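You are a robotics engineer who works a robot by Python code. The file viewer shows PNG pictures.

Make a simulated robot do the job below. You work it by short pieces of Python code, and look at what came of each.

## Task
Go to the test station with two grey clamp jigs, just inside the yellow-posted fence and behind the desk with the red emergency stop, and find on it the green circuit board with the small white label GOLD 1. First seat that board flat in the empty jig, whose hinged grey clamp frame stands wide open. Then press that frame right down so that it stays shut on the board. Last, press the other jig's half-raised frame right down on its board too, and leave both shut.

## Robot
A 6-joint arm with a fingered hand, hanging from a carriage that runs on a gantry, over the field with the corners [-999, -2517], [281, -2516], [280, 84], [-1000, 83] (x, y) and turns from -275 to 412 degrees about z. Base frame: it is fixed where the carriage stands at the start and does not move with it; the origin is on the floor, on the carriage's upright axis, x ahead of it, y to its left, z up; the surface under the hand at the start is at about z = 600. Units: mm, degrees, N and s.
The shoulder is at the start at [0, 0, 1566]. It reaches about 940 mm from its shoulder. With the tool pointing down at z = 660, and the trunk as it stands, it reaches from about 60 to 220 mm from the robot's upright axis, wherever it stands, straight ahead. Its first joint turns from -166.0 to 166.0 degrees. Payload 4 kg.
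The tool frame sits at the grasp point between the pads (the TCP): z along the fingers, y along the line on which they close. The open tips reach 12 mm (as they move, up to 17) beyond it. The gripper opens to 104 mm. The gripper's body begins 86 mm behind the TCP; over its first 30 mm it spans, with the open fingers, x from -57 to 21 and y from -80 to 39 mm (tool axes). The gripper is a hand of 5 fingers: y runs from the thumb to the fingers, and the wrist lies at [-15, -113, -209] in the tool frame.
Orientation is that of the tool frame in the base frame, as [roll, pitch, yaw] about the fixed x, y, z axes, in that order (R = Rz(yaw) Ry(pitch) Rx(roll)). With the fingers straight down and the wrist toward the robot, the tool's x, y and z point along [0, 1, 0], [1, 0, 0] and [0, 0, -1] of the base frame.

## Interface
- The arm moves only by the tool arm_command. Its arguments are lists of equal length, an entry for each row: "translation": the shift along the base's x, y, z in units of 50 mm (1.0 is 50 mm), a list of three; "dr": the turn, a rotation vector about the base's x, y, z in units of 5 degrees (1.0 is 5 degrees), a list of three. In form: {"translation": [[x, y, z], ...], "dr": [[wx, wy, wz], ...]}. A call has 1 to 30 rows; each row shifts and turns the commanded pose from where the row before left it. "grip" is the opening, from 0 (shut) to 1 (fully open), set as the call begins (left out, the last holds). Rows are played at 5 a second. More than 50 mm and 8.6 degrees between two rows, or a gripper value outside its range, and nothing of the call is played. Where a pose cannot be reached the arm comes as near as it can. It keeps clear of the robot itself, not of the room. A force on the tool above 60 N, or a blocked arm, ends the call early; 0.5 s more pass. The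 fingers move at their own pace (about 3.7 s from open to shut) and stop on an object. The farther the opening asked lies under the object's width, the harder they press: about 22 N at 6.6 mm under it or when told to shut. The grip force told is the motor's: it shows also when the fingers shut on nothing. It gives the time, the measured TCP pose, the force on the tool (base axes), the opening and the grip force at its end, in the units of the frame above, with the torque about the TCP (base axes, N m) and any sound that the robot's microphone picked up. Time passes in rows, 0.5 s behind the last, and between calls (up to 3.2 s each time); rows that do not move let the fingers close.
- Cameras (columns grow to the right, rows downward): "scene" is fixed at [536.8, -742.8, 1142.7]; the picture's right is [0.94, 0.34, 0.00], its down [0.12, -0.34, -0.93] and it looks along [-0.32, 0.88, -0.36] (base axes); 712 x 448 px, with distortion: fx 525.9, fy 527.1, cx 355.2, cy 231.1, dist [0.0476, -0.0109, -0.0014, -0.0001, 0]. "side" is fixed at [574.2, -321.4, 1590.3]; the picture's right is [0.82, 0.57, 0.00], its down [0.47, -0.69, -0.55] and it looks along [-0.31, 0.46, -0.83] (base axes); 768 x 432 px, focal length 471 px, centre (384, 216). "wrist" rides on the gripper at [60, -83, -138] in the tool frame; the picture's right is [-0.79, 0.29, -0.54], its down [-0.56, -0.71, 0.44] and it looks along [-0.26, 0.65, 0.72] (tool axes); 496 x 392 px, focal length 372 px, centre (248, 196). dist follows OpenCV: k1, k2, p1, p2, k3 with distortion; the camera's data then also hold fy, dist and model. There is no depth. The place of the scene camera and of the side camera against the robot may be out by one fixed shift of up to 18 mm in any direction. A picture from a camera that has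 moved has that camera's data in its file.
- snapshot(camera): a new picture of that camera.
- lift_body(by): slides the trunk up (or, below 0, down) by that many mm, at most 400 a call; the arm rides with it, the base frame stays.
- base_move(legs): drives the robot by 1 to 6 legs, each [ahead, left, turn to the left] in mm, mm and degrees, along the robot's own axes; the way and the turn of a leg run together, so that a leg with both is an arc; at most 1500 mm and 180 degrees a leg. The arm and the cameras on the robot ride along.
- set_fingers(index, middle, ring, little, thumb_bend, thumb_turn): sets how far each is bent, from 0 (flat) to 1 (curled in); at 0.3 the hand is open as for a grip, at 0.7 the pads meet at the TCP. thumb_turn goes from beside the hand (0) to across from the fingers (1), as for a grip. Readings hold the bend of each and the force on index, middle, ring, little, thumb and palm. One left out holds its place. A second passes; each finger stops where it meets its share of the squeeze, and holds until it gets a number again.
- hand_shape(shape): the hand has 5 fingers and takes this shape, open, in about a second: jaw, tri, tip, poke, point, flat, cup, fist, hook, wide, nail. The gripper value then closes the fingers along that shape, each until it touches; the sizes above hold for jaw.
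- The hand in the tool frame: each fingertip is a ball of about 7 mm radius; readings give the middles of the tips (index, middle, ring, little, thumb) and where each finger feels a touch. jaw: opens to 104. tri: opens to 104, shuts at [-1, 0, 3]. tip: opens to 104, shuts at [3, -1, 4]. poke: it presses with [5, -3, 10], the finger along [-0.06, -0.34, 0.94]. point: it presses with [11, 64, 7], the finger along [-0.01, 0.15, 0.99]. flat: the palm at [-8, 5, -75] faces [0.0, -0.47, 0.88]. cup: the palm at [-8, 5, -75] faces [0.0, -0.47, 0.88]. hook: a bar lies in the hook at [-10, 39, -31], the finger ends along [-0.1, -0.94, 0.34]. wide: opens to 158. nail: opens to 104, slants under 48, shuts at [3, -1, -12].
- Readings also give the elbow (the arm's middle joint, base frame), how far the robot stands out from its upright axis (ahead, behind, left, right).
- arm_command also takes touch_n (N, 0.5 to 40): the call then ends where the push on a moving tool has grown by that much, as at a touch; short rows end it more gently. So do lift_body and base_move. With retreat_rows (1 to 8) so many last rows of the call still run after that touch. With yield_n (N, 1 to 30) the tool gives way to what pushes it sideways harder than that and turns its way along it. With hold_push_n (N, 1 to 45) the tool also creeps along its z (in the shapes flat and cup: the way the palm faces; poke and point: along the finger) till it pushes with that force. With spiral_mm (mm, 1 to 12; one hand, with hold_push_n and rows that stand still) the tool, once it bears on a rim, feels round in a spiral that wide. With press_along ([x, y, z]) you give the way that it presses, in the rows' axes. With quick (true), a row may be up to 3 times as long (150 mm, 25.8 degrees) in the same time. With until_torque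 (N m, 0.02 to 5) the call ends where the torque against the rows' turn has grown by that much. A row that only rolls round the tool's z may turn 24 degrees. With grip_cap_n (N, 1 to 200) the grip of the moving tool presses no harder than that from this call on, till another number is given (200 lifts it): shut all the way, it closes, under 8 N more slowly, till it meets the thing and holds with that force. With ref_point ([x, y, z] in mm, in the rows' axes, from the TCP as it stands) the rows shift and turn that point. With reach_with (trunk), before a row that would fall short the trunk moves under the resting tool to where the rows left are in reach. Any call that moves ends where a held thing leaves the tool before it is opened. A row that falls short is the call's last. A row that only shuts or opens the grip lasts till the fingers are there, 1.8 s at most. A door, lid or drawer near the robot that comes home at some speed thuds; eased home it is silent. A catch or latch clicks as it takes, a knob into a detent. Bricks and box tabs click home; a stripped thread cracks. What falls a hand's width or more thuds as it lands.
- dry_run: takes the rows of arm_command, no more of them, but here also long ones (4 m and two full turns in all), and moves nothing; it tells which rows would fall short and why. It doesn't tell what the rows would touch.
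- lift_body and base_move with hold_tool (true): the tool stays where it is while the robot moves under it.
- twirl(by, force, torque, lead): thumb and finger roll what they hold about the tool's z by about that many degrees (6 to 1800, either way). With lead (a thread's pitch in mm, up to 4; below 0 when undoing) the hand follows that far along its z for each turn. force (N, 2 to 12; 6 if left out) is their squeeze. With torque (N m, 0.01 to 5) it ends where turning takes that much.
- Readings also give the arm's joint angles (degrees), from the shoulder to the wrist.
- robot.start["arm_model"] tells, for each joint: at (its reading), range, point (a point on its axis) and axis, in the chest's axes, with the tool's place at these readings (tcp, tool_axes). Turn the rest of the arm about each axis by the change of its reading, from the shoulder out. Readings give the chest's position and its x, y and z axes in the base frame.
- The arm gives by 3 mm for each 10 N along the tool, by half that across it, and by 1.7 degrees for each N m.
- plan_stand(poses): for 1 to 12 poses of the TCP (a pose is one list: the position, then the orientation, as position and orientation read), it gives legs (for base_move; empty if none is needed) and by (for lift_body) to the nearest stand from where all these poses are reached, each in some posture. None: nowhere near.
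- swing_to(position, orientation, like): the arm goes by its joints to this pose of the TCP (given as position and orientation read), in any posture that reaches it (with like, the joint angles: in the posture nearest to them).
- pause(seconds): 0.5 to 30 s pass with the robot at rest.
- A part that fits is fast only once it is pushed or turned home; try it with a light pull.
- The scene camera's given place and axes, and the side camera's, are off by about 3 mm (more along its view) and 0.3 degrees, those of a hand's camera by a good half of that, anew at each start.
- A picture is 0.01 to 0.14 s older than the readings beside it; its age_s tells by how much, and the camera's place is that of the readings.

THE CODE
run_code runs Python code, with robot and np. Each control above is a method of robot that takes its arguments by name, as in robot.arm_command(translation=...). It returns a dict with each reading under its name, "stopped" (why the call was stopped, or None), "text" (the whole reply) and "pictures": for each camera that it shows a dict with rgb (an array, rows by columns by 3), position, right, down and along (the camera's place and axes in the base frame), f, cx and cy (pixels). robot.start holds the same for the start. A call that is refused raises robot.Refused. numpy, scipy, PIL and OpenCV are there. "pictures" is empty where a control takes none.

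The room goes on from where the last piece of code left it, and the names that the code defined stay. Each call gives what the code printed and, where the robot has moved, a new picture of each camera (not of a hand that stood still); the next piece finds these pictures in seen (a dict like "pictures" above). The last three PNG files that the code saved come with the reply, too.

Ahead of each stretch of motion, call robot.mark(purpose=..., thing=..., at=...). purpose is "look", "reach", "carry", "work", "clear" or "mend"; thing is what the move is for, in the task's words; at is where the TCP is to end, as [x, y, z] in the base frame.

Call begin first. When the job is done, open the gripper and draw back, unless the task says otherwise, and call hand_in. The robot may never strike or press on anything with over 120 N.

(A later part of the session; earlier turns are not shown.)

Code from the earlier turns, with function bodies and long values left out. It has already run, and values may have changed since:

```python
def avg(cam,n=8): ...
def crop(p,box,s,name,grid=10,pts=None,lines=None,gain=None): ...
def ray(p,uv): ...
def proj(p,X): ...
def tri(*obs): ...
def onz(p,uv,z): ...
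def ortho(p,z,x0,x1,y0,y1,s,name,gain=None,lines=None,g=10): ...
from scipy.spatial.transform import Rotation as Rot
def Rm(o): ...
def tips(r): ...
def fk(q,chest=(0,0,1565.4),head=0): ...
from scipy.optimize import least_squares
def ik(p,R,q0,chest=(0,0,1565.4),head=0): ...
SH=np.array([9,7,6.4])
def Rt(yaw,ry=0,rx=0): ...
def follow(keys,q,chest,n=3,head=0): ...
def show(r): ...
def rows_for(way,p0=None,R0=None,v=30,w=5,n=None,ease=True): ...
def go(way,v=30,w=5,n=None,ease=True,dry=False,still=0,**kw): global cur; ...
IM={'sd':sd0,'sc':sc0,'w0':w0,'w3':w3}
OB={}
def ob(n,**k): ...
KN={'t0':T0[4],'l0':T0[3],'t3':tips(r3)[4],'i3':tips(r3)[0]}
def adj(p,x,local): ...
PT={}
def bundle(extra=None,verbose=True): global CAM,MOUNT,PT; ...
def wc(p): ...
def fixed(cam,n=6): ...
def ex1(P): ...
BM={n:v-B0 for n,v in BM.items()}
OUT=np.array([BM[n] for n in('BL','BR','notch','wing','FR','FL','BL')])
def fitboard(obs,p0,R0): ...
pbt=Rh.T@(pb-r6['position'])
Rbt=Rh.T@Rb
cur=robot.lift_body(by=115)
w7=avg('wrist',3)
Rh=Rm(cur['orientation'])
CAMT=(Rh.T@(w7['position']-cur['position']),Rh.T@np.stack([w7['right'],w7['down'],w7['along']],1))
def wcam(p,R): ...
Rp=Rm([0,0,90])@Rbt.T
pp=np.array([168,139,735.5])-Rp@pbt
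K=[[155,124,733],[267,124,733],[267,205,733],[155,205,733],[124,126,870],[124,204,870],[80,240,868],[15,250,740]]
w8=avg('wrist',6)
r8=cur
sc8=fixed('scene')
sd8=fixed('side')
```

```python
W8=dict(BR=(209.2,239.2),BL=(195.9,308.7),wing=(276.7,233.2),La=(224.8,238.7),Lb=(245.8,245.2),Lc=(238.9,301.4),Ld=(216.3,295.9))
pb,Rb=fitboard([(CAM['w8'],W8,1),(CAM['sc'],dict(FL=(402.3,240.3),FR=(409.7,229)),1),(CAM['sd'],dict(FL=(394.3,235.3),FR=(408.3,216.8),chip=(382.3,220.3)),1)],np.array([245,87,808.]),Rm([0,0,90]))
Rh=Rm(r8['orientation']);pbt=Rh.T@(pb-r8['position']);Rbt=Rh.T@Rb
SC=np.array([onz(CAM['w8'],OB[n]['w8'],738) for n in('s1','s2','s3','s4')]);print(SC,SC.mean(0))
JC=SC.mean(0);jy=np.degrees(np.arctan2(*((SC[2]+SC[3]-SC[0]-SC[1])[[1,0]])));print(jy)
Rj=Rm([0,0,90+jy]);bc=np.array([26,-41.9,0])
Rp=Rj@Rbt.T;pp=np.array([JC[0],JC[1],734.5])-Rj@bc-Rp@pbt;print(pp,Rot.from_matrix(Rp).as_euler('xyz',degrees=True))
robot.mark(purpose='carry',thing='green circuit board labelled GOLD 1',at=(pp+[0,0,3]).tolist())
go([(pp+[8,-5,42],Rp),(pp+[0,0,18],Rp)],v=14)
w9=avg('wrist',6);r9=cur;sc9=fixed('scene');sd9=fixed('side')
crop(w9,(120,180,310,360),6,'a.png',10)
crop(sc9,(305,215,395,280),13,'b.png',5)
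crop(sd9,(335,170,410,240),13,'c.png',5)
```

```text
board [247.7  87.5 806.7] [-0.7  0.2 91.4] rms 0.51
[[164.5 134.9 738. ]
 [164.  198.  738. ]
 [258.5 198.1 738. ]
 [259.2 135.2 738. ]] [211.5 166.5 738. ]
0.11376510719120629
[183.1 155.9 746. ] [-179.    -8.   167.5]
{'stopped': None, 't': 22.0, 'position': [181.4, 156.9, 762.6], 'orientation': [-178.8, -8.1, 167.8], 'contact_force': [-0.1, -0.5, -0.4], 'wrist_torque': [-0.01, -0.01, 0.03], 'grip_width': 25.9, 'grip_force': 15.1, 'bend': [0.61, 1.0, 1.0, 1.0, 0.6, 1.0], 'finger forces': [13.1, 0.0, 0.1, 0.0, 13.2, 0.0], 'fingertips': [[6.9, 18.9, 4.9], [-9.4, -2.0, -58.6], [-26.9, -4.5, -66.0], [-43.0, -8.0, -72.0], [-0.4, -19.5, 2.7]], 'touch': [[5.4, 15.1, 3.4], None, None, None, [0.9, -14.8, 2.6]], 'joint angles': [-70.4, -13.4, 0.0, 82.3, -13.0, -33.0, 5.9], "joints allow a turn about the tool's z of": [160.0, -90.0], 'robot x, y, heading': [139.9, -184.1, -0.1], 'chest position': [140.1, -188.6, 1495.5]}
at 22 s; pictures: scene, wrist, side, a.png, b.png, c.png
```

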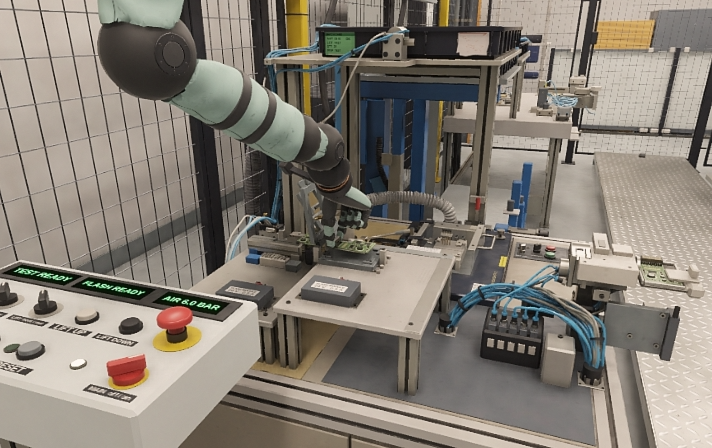

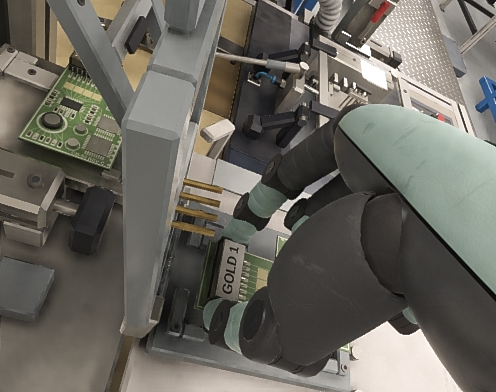

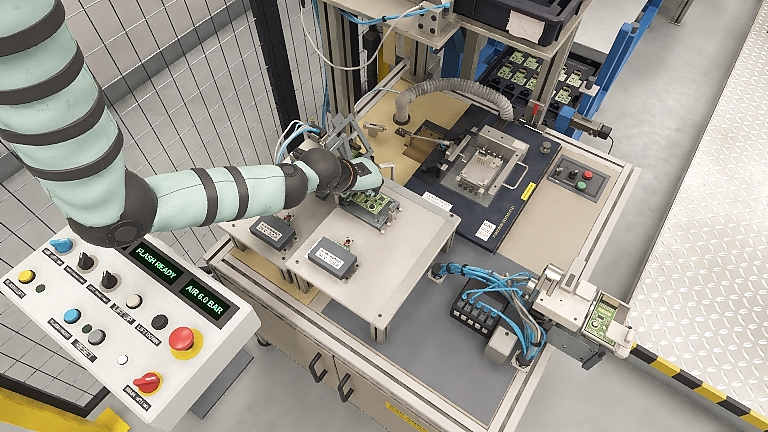

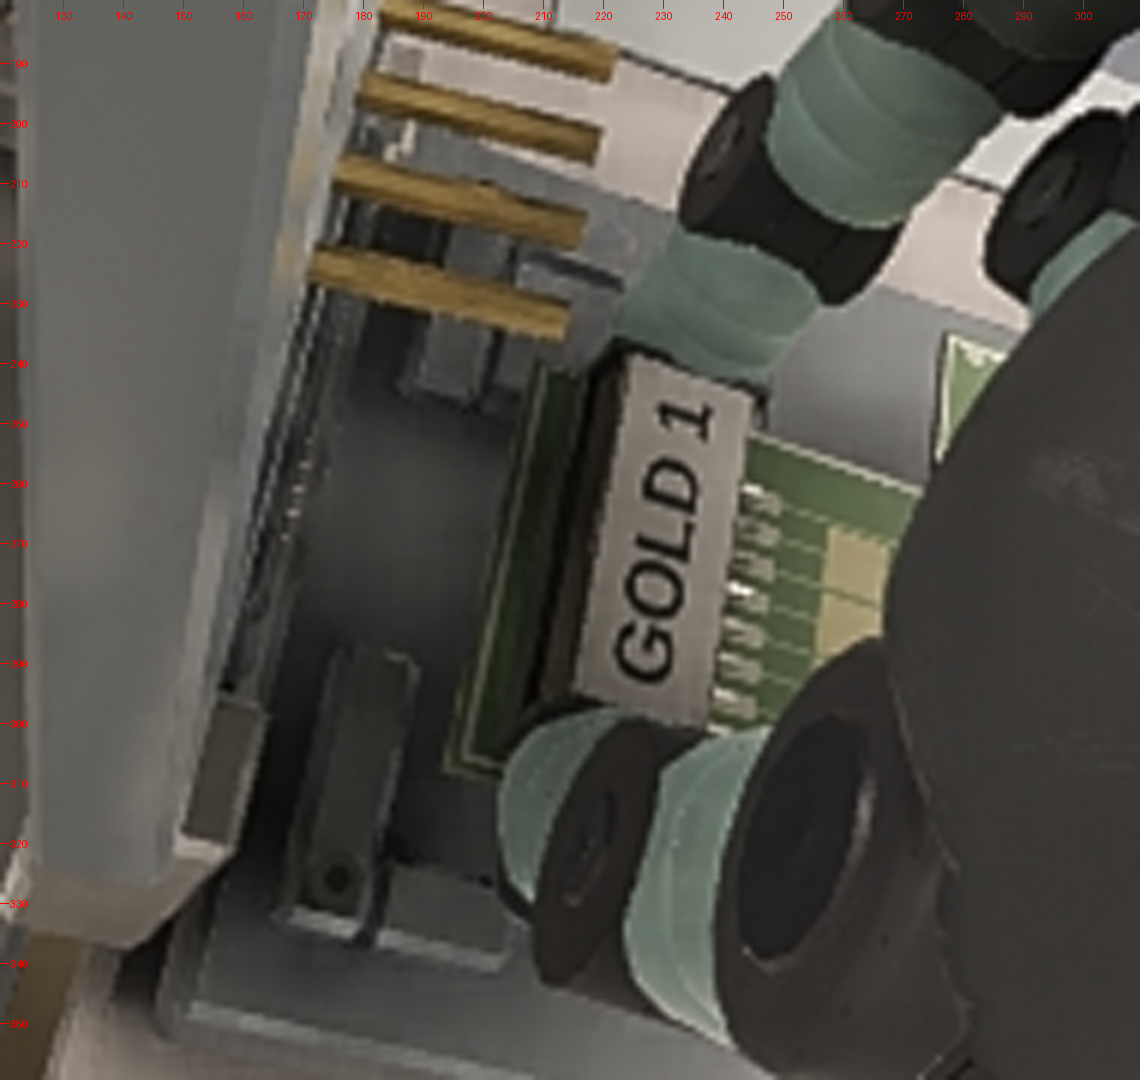

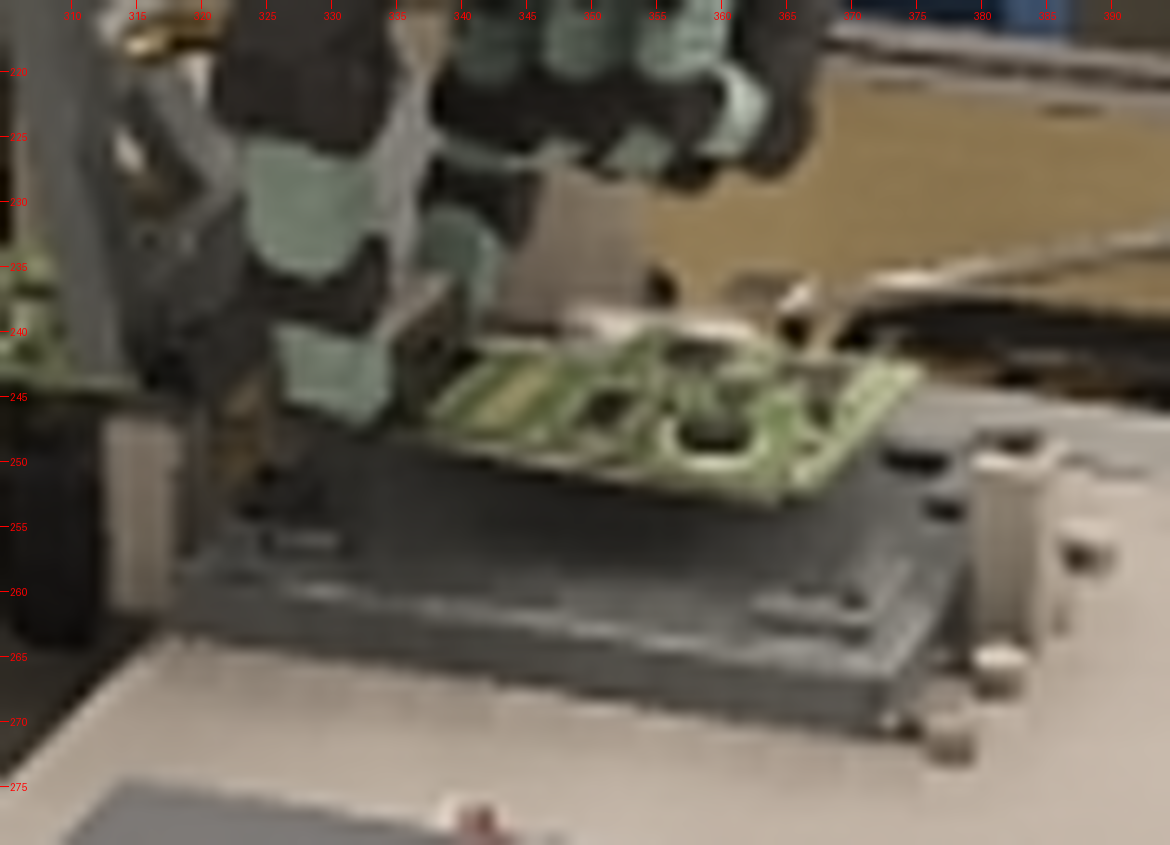

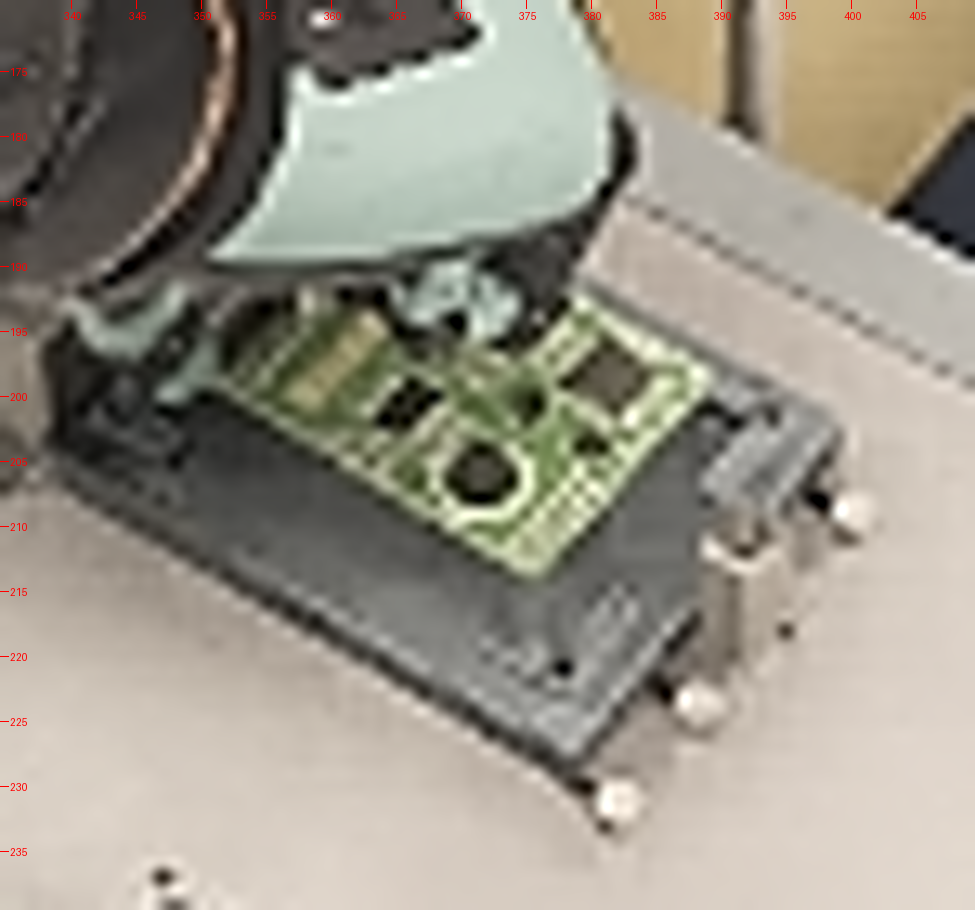

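```python
IM['w9']=w9
ob('s1',w9=(175.7,325.8));ob('pin',w8=(40,129.5),w9=(214.2,234.2))
def ex2(P):
    z=np.array([P[n][2] for n in('s1','s2','s3','s4')]);return np.r_[ex1(P),(z-z.mean())/.2]
bundle(ex2,False);print({n:PT[n] for n in('s1','s2','s3','s4','pin','hole','plateFL','plateFR','post top')})
W9=dict(BR=(208.3,239.5),BL=(193.3,308.2),wing=(277.2,235),La=(224.2,238.7),Lb=(245.3,245.8),Lc=(237,301.7),Ld=(214.2,295.7))
pb,Rb=fitboard([(CAM['w9'],W9,1),(CAM['sc'],dict(FL=(366,253),FR=(376,242.5)),1),(CAM['sd'],dict(FL=(375.3,214.2),FR=(389.7,198.3),chip=(365.6,200.4)),1)],np.array([170,140,752.]),Rm([0,0,90]))
print(pb+OUT@Rb.T)
crop(w9,(300,300,400,392),10,'a.png',5,pts=proj(CAM['w9'],[PT['s4']]),lines=[proj(CAM['w9'],pb+OUT@Rb.T)])
crop(w9,(0,0,250,260),4.5,'b.png',10,gain=(0,220))
ortho(CAM['w9'],736,140,290,110,220,8,'c.png',gain=(0,180),lines=[pb+OUT@Rb.T]);
```

```text
{'s1': array([164.2, 135. , 737.7]), 's2': array([163.7, 198.1, 737.7]), 's3': array([258.4, 198.3, 737.7]), 's4': array([259.2, 135.3, 737.7]), 'pin': array([154.8, 147.8, 806.8]), 'hole': array([181.3, 187.3, 737. ]), 'plateFL': array([156.6, 124.8, 731.2]), 'plateFR': array([268. , 125.1, 731.9]), 'post top': array([274.6, 165.4, 751.3])}
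board [166.7 140.1 753.8] [ 0.9  0.5 89. ] rms 0.52
[[166.8 140.1 753.8]
 [167.3 175.3 753.5]
 [205.4 174.7 752.9]
 [205.1 191.4 752.8]
 [251.  190.8 752.1]
 [250.6 138.8 752.5]
 [166.8 140.1 753.8]]
at 22 s; pictures: a.png, b.png, c.png
```

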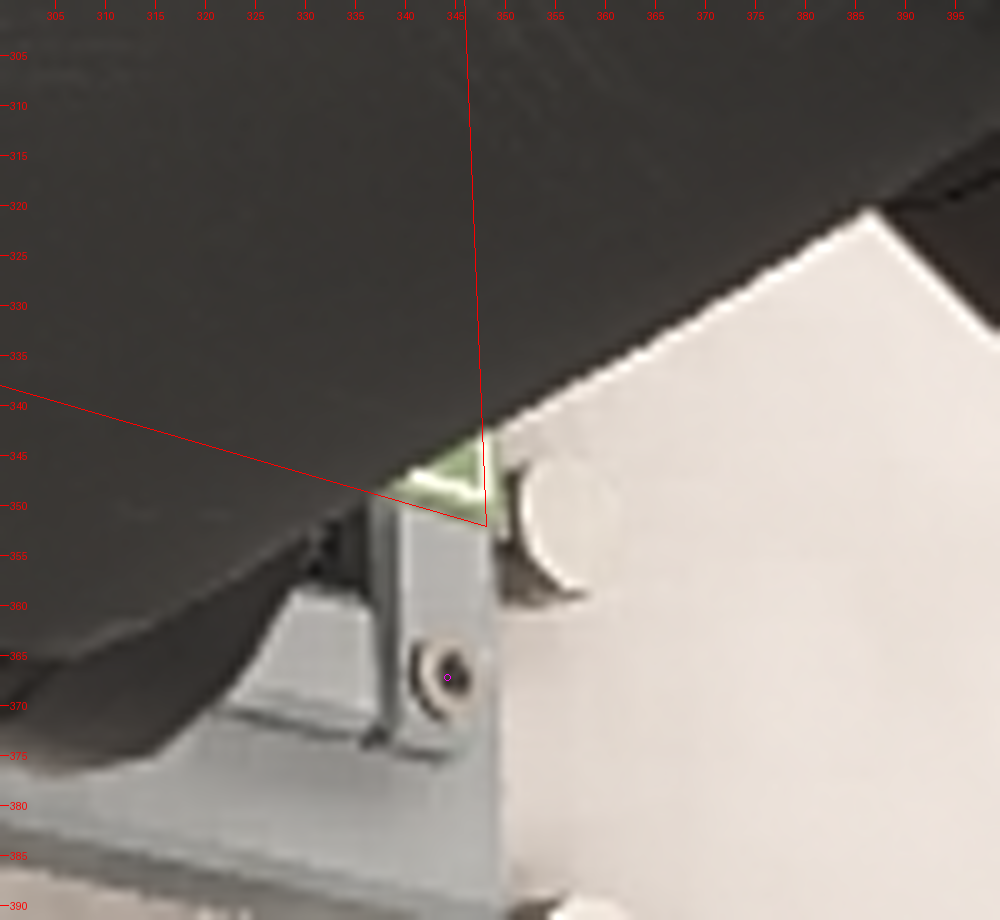

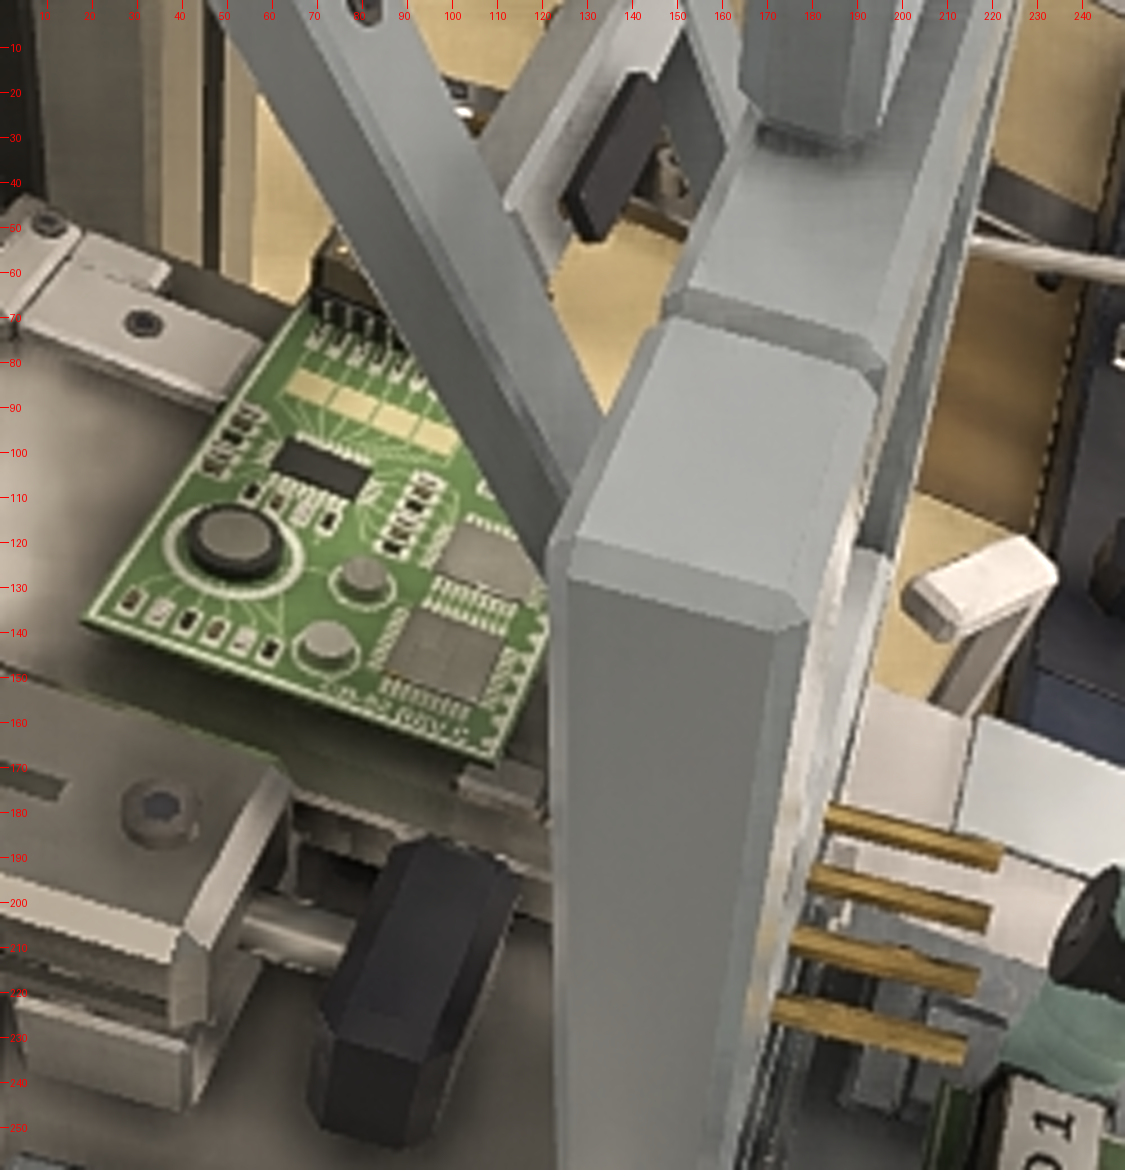

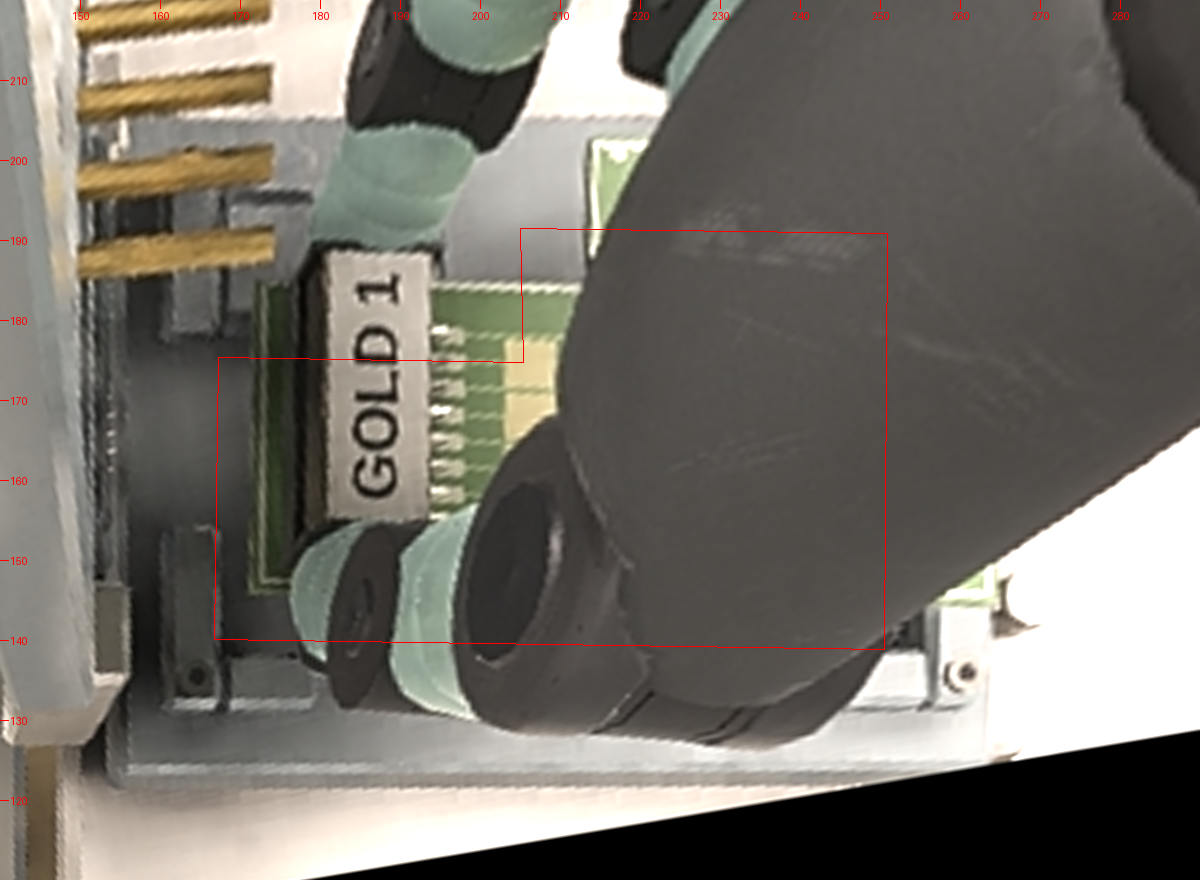

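```python
ob('s4',w9=(344.4,366.7));bundle(ex2,False)
for n,d in dict(FL=(-.3,-.7),FR=(.5,-.7),wing=(.5,.4),BL=(-.2,.2),BR=(.3,.2)).items(): BM[n][:2]+=d
OUT=np.array([BM[n] for n in('BL','BR','notch','wing','FR','FL','BL')]);bc=(OUT.max(0)+OUT.min(0))/2;print(OUT,bc)
W9['FL']=(350,352.3);W9['wing']=(276.6,234.2)
pb,Rb=fitboard([(CAM['w9'],W9,1),(CAM['sc'],dict(FL=(366,253),FR=(376,242.5)),1),(CAM['sd'],dict(FL=(375.3,214.2),FR=(389.7,198.3),chip=(365.6,200.4)),1)],np.array([170,140,752.]),Rm([0,0,90]))
SC=np.array([PT[n] for n in('s1','s2','s3','s4')]);JC=SC.mean(0);print(SC,JC,pb+Rb@bc)
Rh=Rm(r9['orientation']);pbt=Rh.T@(pb-r9['position']);Rbt=Rh.T@Rb
Rj=Rm([0.8,0,90.1]);Rp=Rj@Rbt.T;pp=np.array([JC[0],JC[1],741.5])-Rj@bc-Rp@pbt;print(pp,Rot.from_matrix(Rp).as_euler('xyz',degrees=True))
go([(pp,Rp)],n=4,ease=False,touch_n=3)
w10=avg('wrist',6);r10=cur;sc10=fixed('scene');sd10=fixed('side')
def bnow(r): 
    R=Rm(r['orientation']);return np.array(r['position'])+R@pbt,R@Rbt
pb,Rb=bnow(cur);print(pb+Rb@bc)
crop(w10,(140,190,380,392),5,'a.png',10,gain=(0,200),lines=[proj(wc(w10),pb+OUT@Rb.T)],pts=proj(wc(w10),SC))
crop(sc10,(305,215,395,280),13,'b.png',5)
crop(sd10,(335,170,410,240),13,'c.png',5)
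```

```text
[[ -0.3   0.2   0. ]
 [ 35.4   0.2   0. ]
 [ 35.3 -38.1  -0. ]
 [ 52.5 -37.1   0. ]
 [ 52.6 -84.1  -0. ]
 [ -0.2 -84.6   0. ]
 [ -0.3   0.2   0. ]] [ 26.2 -42.2   0. ]
board [166.9 140.1 753.6] [ 0.5  0.8 89.1] rms 0.48
[[164.1 135.  737.7]
 [163.7 198.1 737.7]
 [258.4 198.3 737.6]
 [259.2 135.4 737.6]] [211.3 166.7 737.7] [209.4 165.6 752.8]
[183.5 157.4 751.3] [-179.5   -8.5  168.9]
{'stopped': None, 't': 23.2, 'position': [185.1, 156.6, 752.4], 'orientation': [-179.7, -8.6, 168.5], 'contact_force': [0.3, 0.6, 0.2], 'wrist_torque': [-0.01, -0.01, 0.03], 'grip_width': 25.9, 'grip_force': 15.1, 'bend': [0.61, 1.0, 1.0, 1.0, 0.6, 1.0], 'finger forces': [13.2, 0.1, 0.0, 0.0, 13.2, 0.0], 'fingertips': [[6.9, 18.9, 4.9], [-9.4, -2.0, -58.6], [-26.9, -4.5, -66.0], [-43.0, -8.0, -72.0], [-0.4, -19.5, 2.7]], 'touch': [[6.1, 15.0, 4.2], None, None, None, [1.5, -15.3, 2.7]], 'joint angles': [-68.6, -12.4, 0.0, 78.9, -14.8, -30.0, 4.6], "joints allow a turn about the tool's z of": [160.0, -80.0], 'robot x, y, heading': [139.9, -184.1, -0.1], 'chest position': [140.2, -188.6, 1495.5]}
[213.  165.8 742.6]
at 23 s; pictures: scene, wrist, side, a.png, b.png, c.png
```

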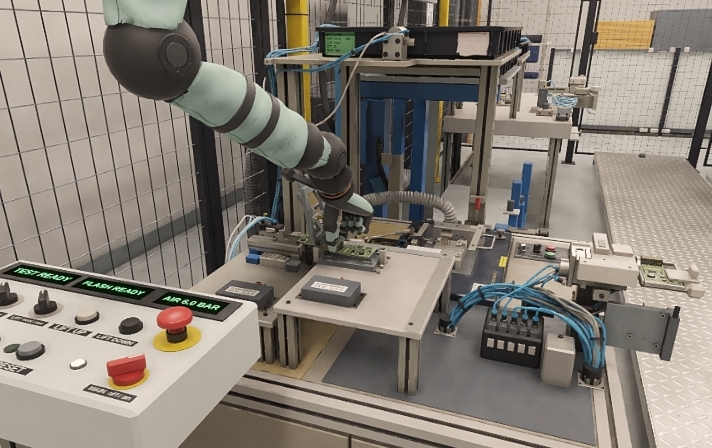

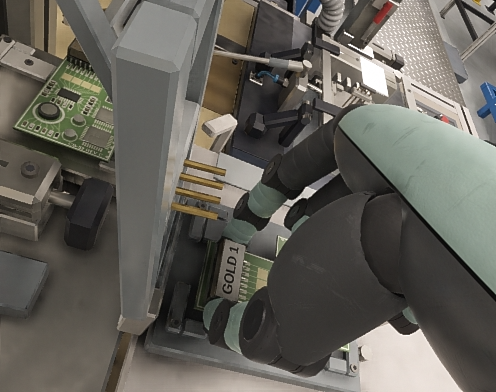

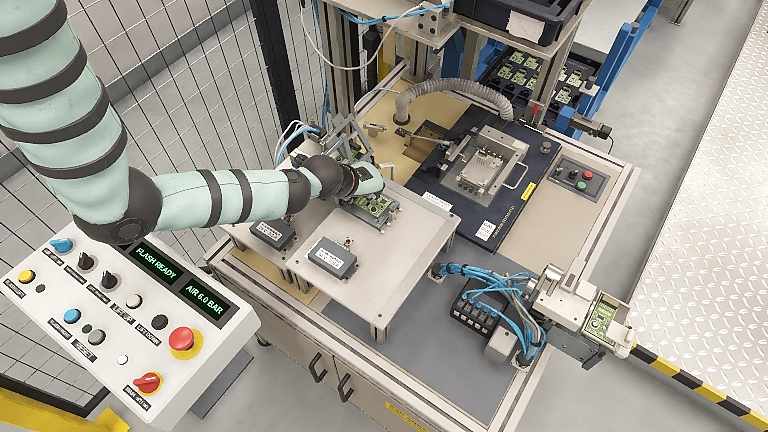

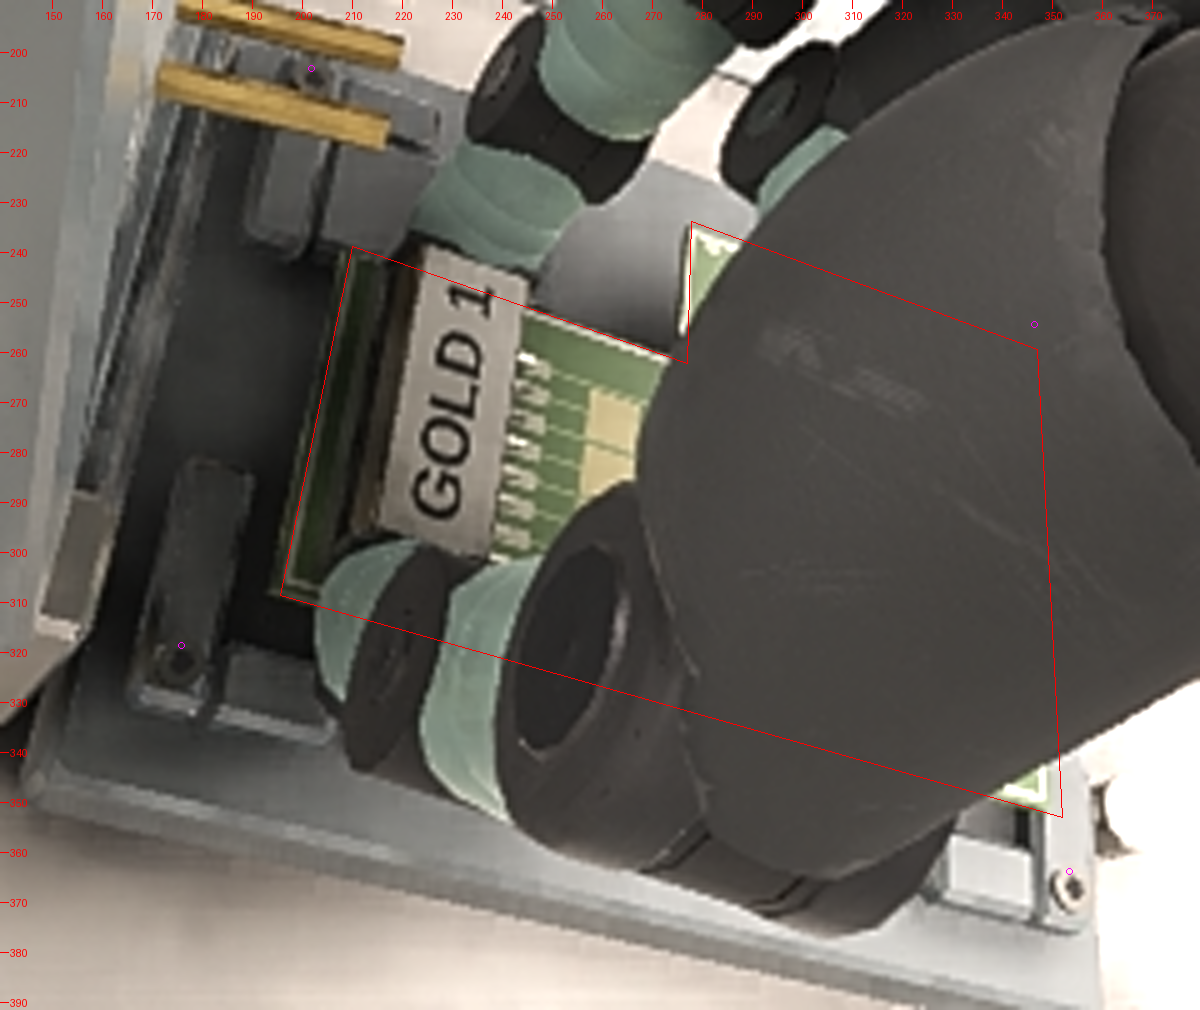

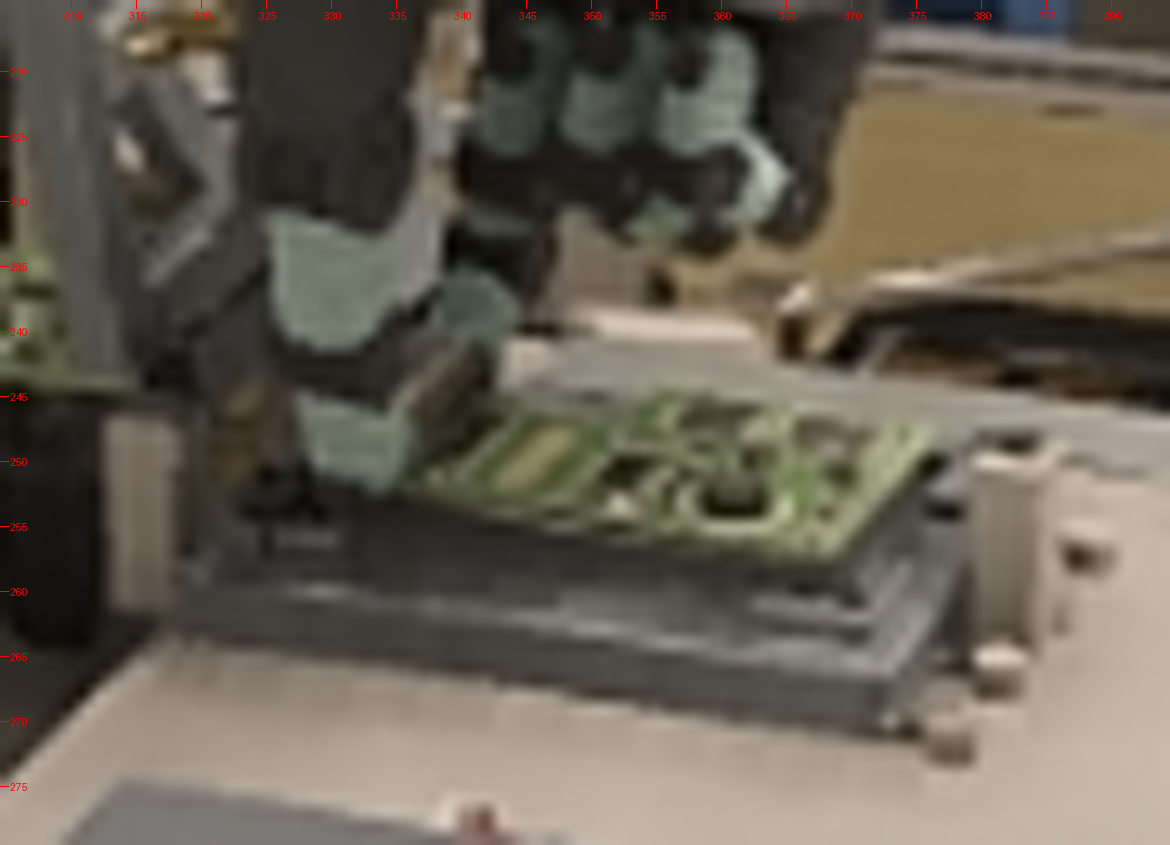

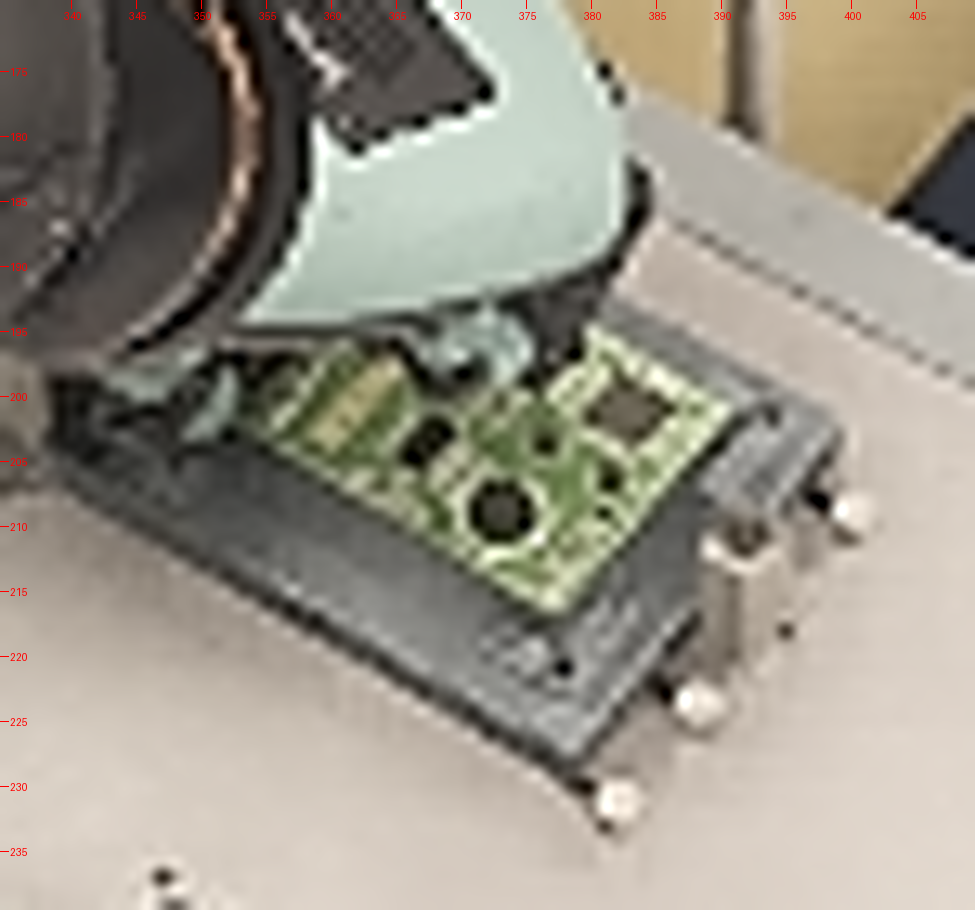

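```python
import inspect
IM['w10']=w10
ob('s1',w10=(175.7,321.9));ob('s2',w10=(201.9,204.5));ob('s4',w10=(353.7,367.3));ob('pin',w10=(217.1,216.3))
def bundle(extra=None,verbose=True):
    global CAM,PT,MOUNT
    ws=[k for k in IM if k[0]=='w'];names=[n for n in OB if len(OB[n])>1 or n in KN]
    nc=21+6*len(ws)
    def cams(x):
        c={'sd':adj(IM['sd'],x[3:9]+np.r_[x[:3],0,0,0],False),'sc':adj(IM['sc'],x[9:15]+np.r_[x[:3],0,0,0],False)}
        for i,k in enumerate(ws): c[k]=adj(IM[k],x[15:21]+x[21+6*i:27+6*i],True)
        return c
    sig=np.r_[[12]*3,[3]*3,[.3]*3,[3]*3,[.3]*3,[1.5]*3,[.2]*3,([.7]*3+[.15]*3)*len(ws)]
    x0=np.zeros(nc);x0[:3]=SH;c=cams(x0)
    X0=[KN[n] if n in KN else tri(*[(c[k],uv) for k,uv in OB[n].items()])[0] for n in names]
    def f(x,rep=False):
        c=cams(x);X=x[nc:].reshape(-1,3);r=[x[:nc]/sig]
        for k in c:
            ii=[i for i,n in enumerate(names) if k in OB[n]]
            if ii:
                e=proj(c[k],X[ii])-np.array([OB[names[i]][k] for i in ii]);r.append(e.ravel()/(0.5 if k[0]=='w' else 0.4))
                if rep: print(k,'rms',np.sqrt((e**2).mean()).round(2),[(names[i],e[j].round(1).tolist()) for j,i in enumerate(ii) if np.abs(e[j]).max()>1])
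        for i,n in enumerate(names):
            if n in KN: r.append((X[i]-KN[n])/1.0)
        if extra: r.append(np.array(extra(dict(zip(names,X)))))
        return np.concatenate(r)
    s=least_squares(f,np.r_[x0,np.ravel(X0)],loss='soft_l1',f_scale=2,x_scale='jac');f(s.x,verbose)
    CAM=cams(s.x);PT=dict(zip(names,s.x[nc:].reshape(-1,3)));MOUNT=s.x[15:21]
bundle(ex2)
SC=np.array([PT[n] for n in('s1','s2','s3','s4')]);JC=SC.mean(0)
pb,Rb=fitboard([(CAM['w10'],W9,1),(CAM['sc'],dict(FL=(368,258),FR=(377,247)),1),(CAM['sd'],dict(FL=(377,217.2),FR=(391.5,201),chip=(367.3,203.3)),1)],np.array([170,140,742.]),Rm([0,0,90]))
print(SC,JC,pb+Rb@bc,PT['plateFL'],PT['plateFR'],PT['hole']);print(pb+OUT@Rb.T);print(tips(cur)[[0,4]])
ortho(CAM['w8'],JC[2]-1.2,140,290,110,220,8,'c.png',gain=(0,200),lines=[pb+OUT@Rb.T]);
```

```text
sd rms 0.18 []
sc rms 0.16 []
w0 rms 0.08 []
w3 rms 0.2 []
w4 rms 0.17 []
w8 rms 0.15 []
w9 rms 0.15 []
w10 rms 0.16 []
board [169.9 141.  742.7] [ 0.8 -0.2 89.7] rms 0.46
[[164.3 134.5 738. ]
 [163.7 197.8 738. ]
 [258.2 197.8 738. ]
 [259.  134.9 738. ]] [211.3 166.3 738. ] [212.2 166.9 742.2] [156.6 124.5 731.3] [267.9 124.9 732. ] [181.3 186.9 737.2]
[[169.8 140.8 742.7]
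 [169.9 176.5 742.8]
 [208.3 176.1 742.2]
 [207.4 193.3 742.3]
 [254.3 193.1 741.6]
 [254.5 140.3 741.5]
 [169.8 140.8 742.7]]
[[181.4 176.6 748.5]
 [181.2 137.5 749.8]]
at 23 s; pictures: c.png
```

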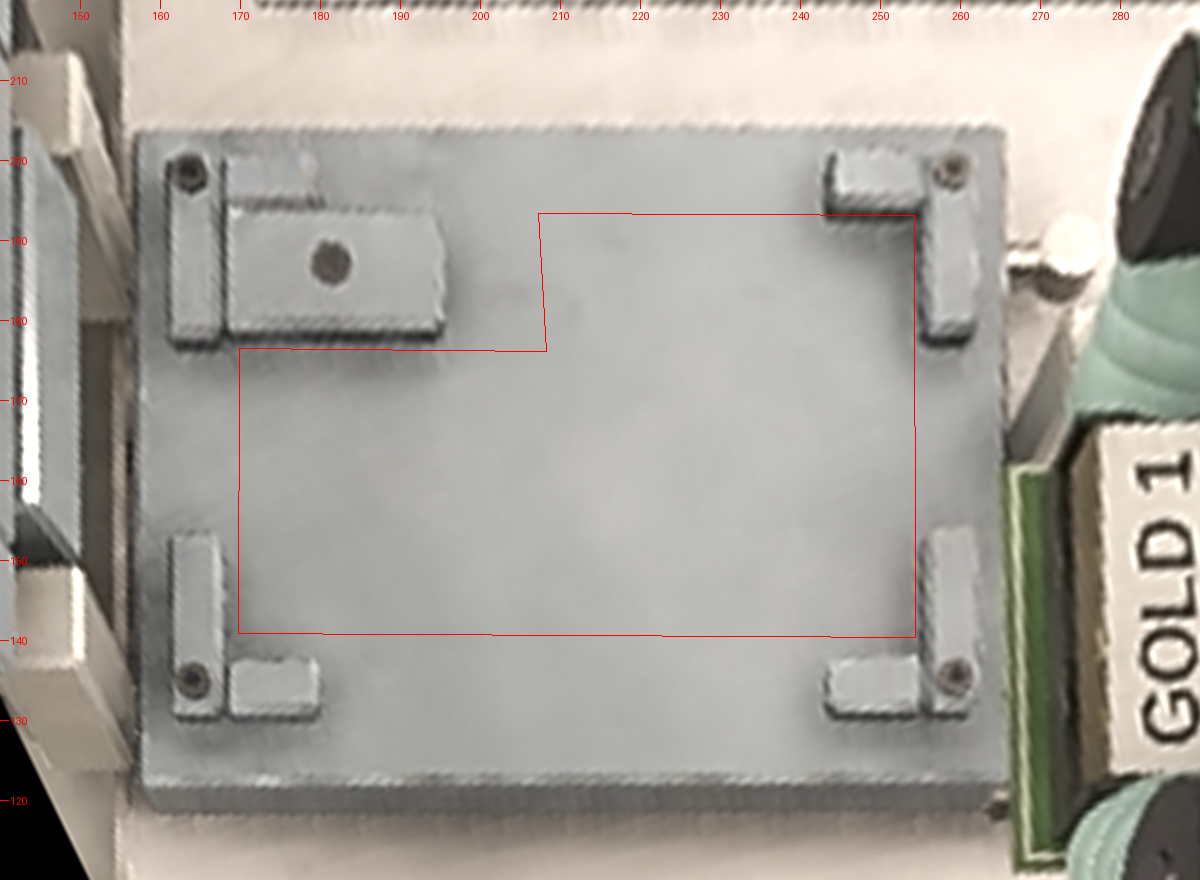

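```python
tr=np.array([[-.8,-.6,-1.5]]+[[0,0,-1.2]]*8)/50
cur=robot.arm_command(translation=tr.tolist(),dr=[[0,0,0]]*len(tr),touch_n=2.5);print(cur['text'])
w11=avg('wrist',6);r11=cur;sc11=fixed('scene');sd11=fixed('side')
pb,Rb=bnow(cur);print(pb+Rb@bc)
crop(w11,(140,190,380,392),5,'a.png',10,gain=(0,200),pts=proj(wc(w11),SC))
crop(sc11,(305,215,395,280),13,'b.png',5)
crop(sd11,(335,170,410,240),13,'c.png',5)
```

```text
t: 24.6
position: [183.3, 156.7, 748.0]
orientation: [-179.7, -8.7, 168.5]
contact_force: [-0.1, -0.4, 0.7]
wrist_torque: [-0.02, 0.02, -0.04]
grip_width: 26.3
grip_force: 14.9
shape: tip
bend: [0.61, 1.0, 1.0, 1.0, 0.6, 1.0]
finger forces: [13.2, 0.0, 0.0, 0.0, 14.1, 0.0]
fingertips: [[6.9, 18.9, 4.9], [-9.4, -2.0, -58.6], [-26.9, -4.5, -66.0], [-43.0, -8.0, -72.0], [-0.4, -19.5, 2.7]]
touch: [[6.2, 14.5, 4.2], -, -, -, [1.1, -15.6, 3.2]]
joint angles: [-68.9, -12.3, 0.0, 78.1, -14.5, -29.4, 4.6]
elbow: [123.1, -229.4, 1119.3]
joints allow a turn about the tool's z of: [150.0, -80.0]
trunk travel left (down, up): [-446.0, 152.0]
robot x, y, heading: [139.9, -184.1, -0.1]
stands out: [310.0, 94.0, 391.0, 119.0]
chest position: [140.2, -188.6, 1495.4]
chest axes: [[1.0, 0.0, 0.0], [0.0, 1.0, 0.0], [0.0, 0.0, 1.0]]
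stopped in row 5: the force on the tool changed by as much as was asked; the commanded pose now lies on the row's line, as far along as the tool got
[211.2 165.9 738.2]
at 25 s; pictures: scene, wrist, side, a.png, b.png, c.png
```

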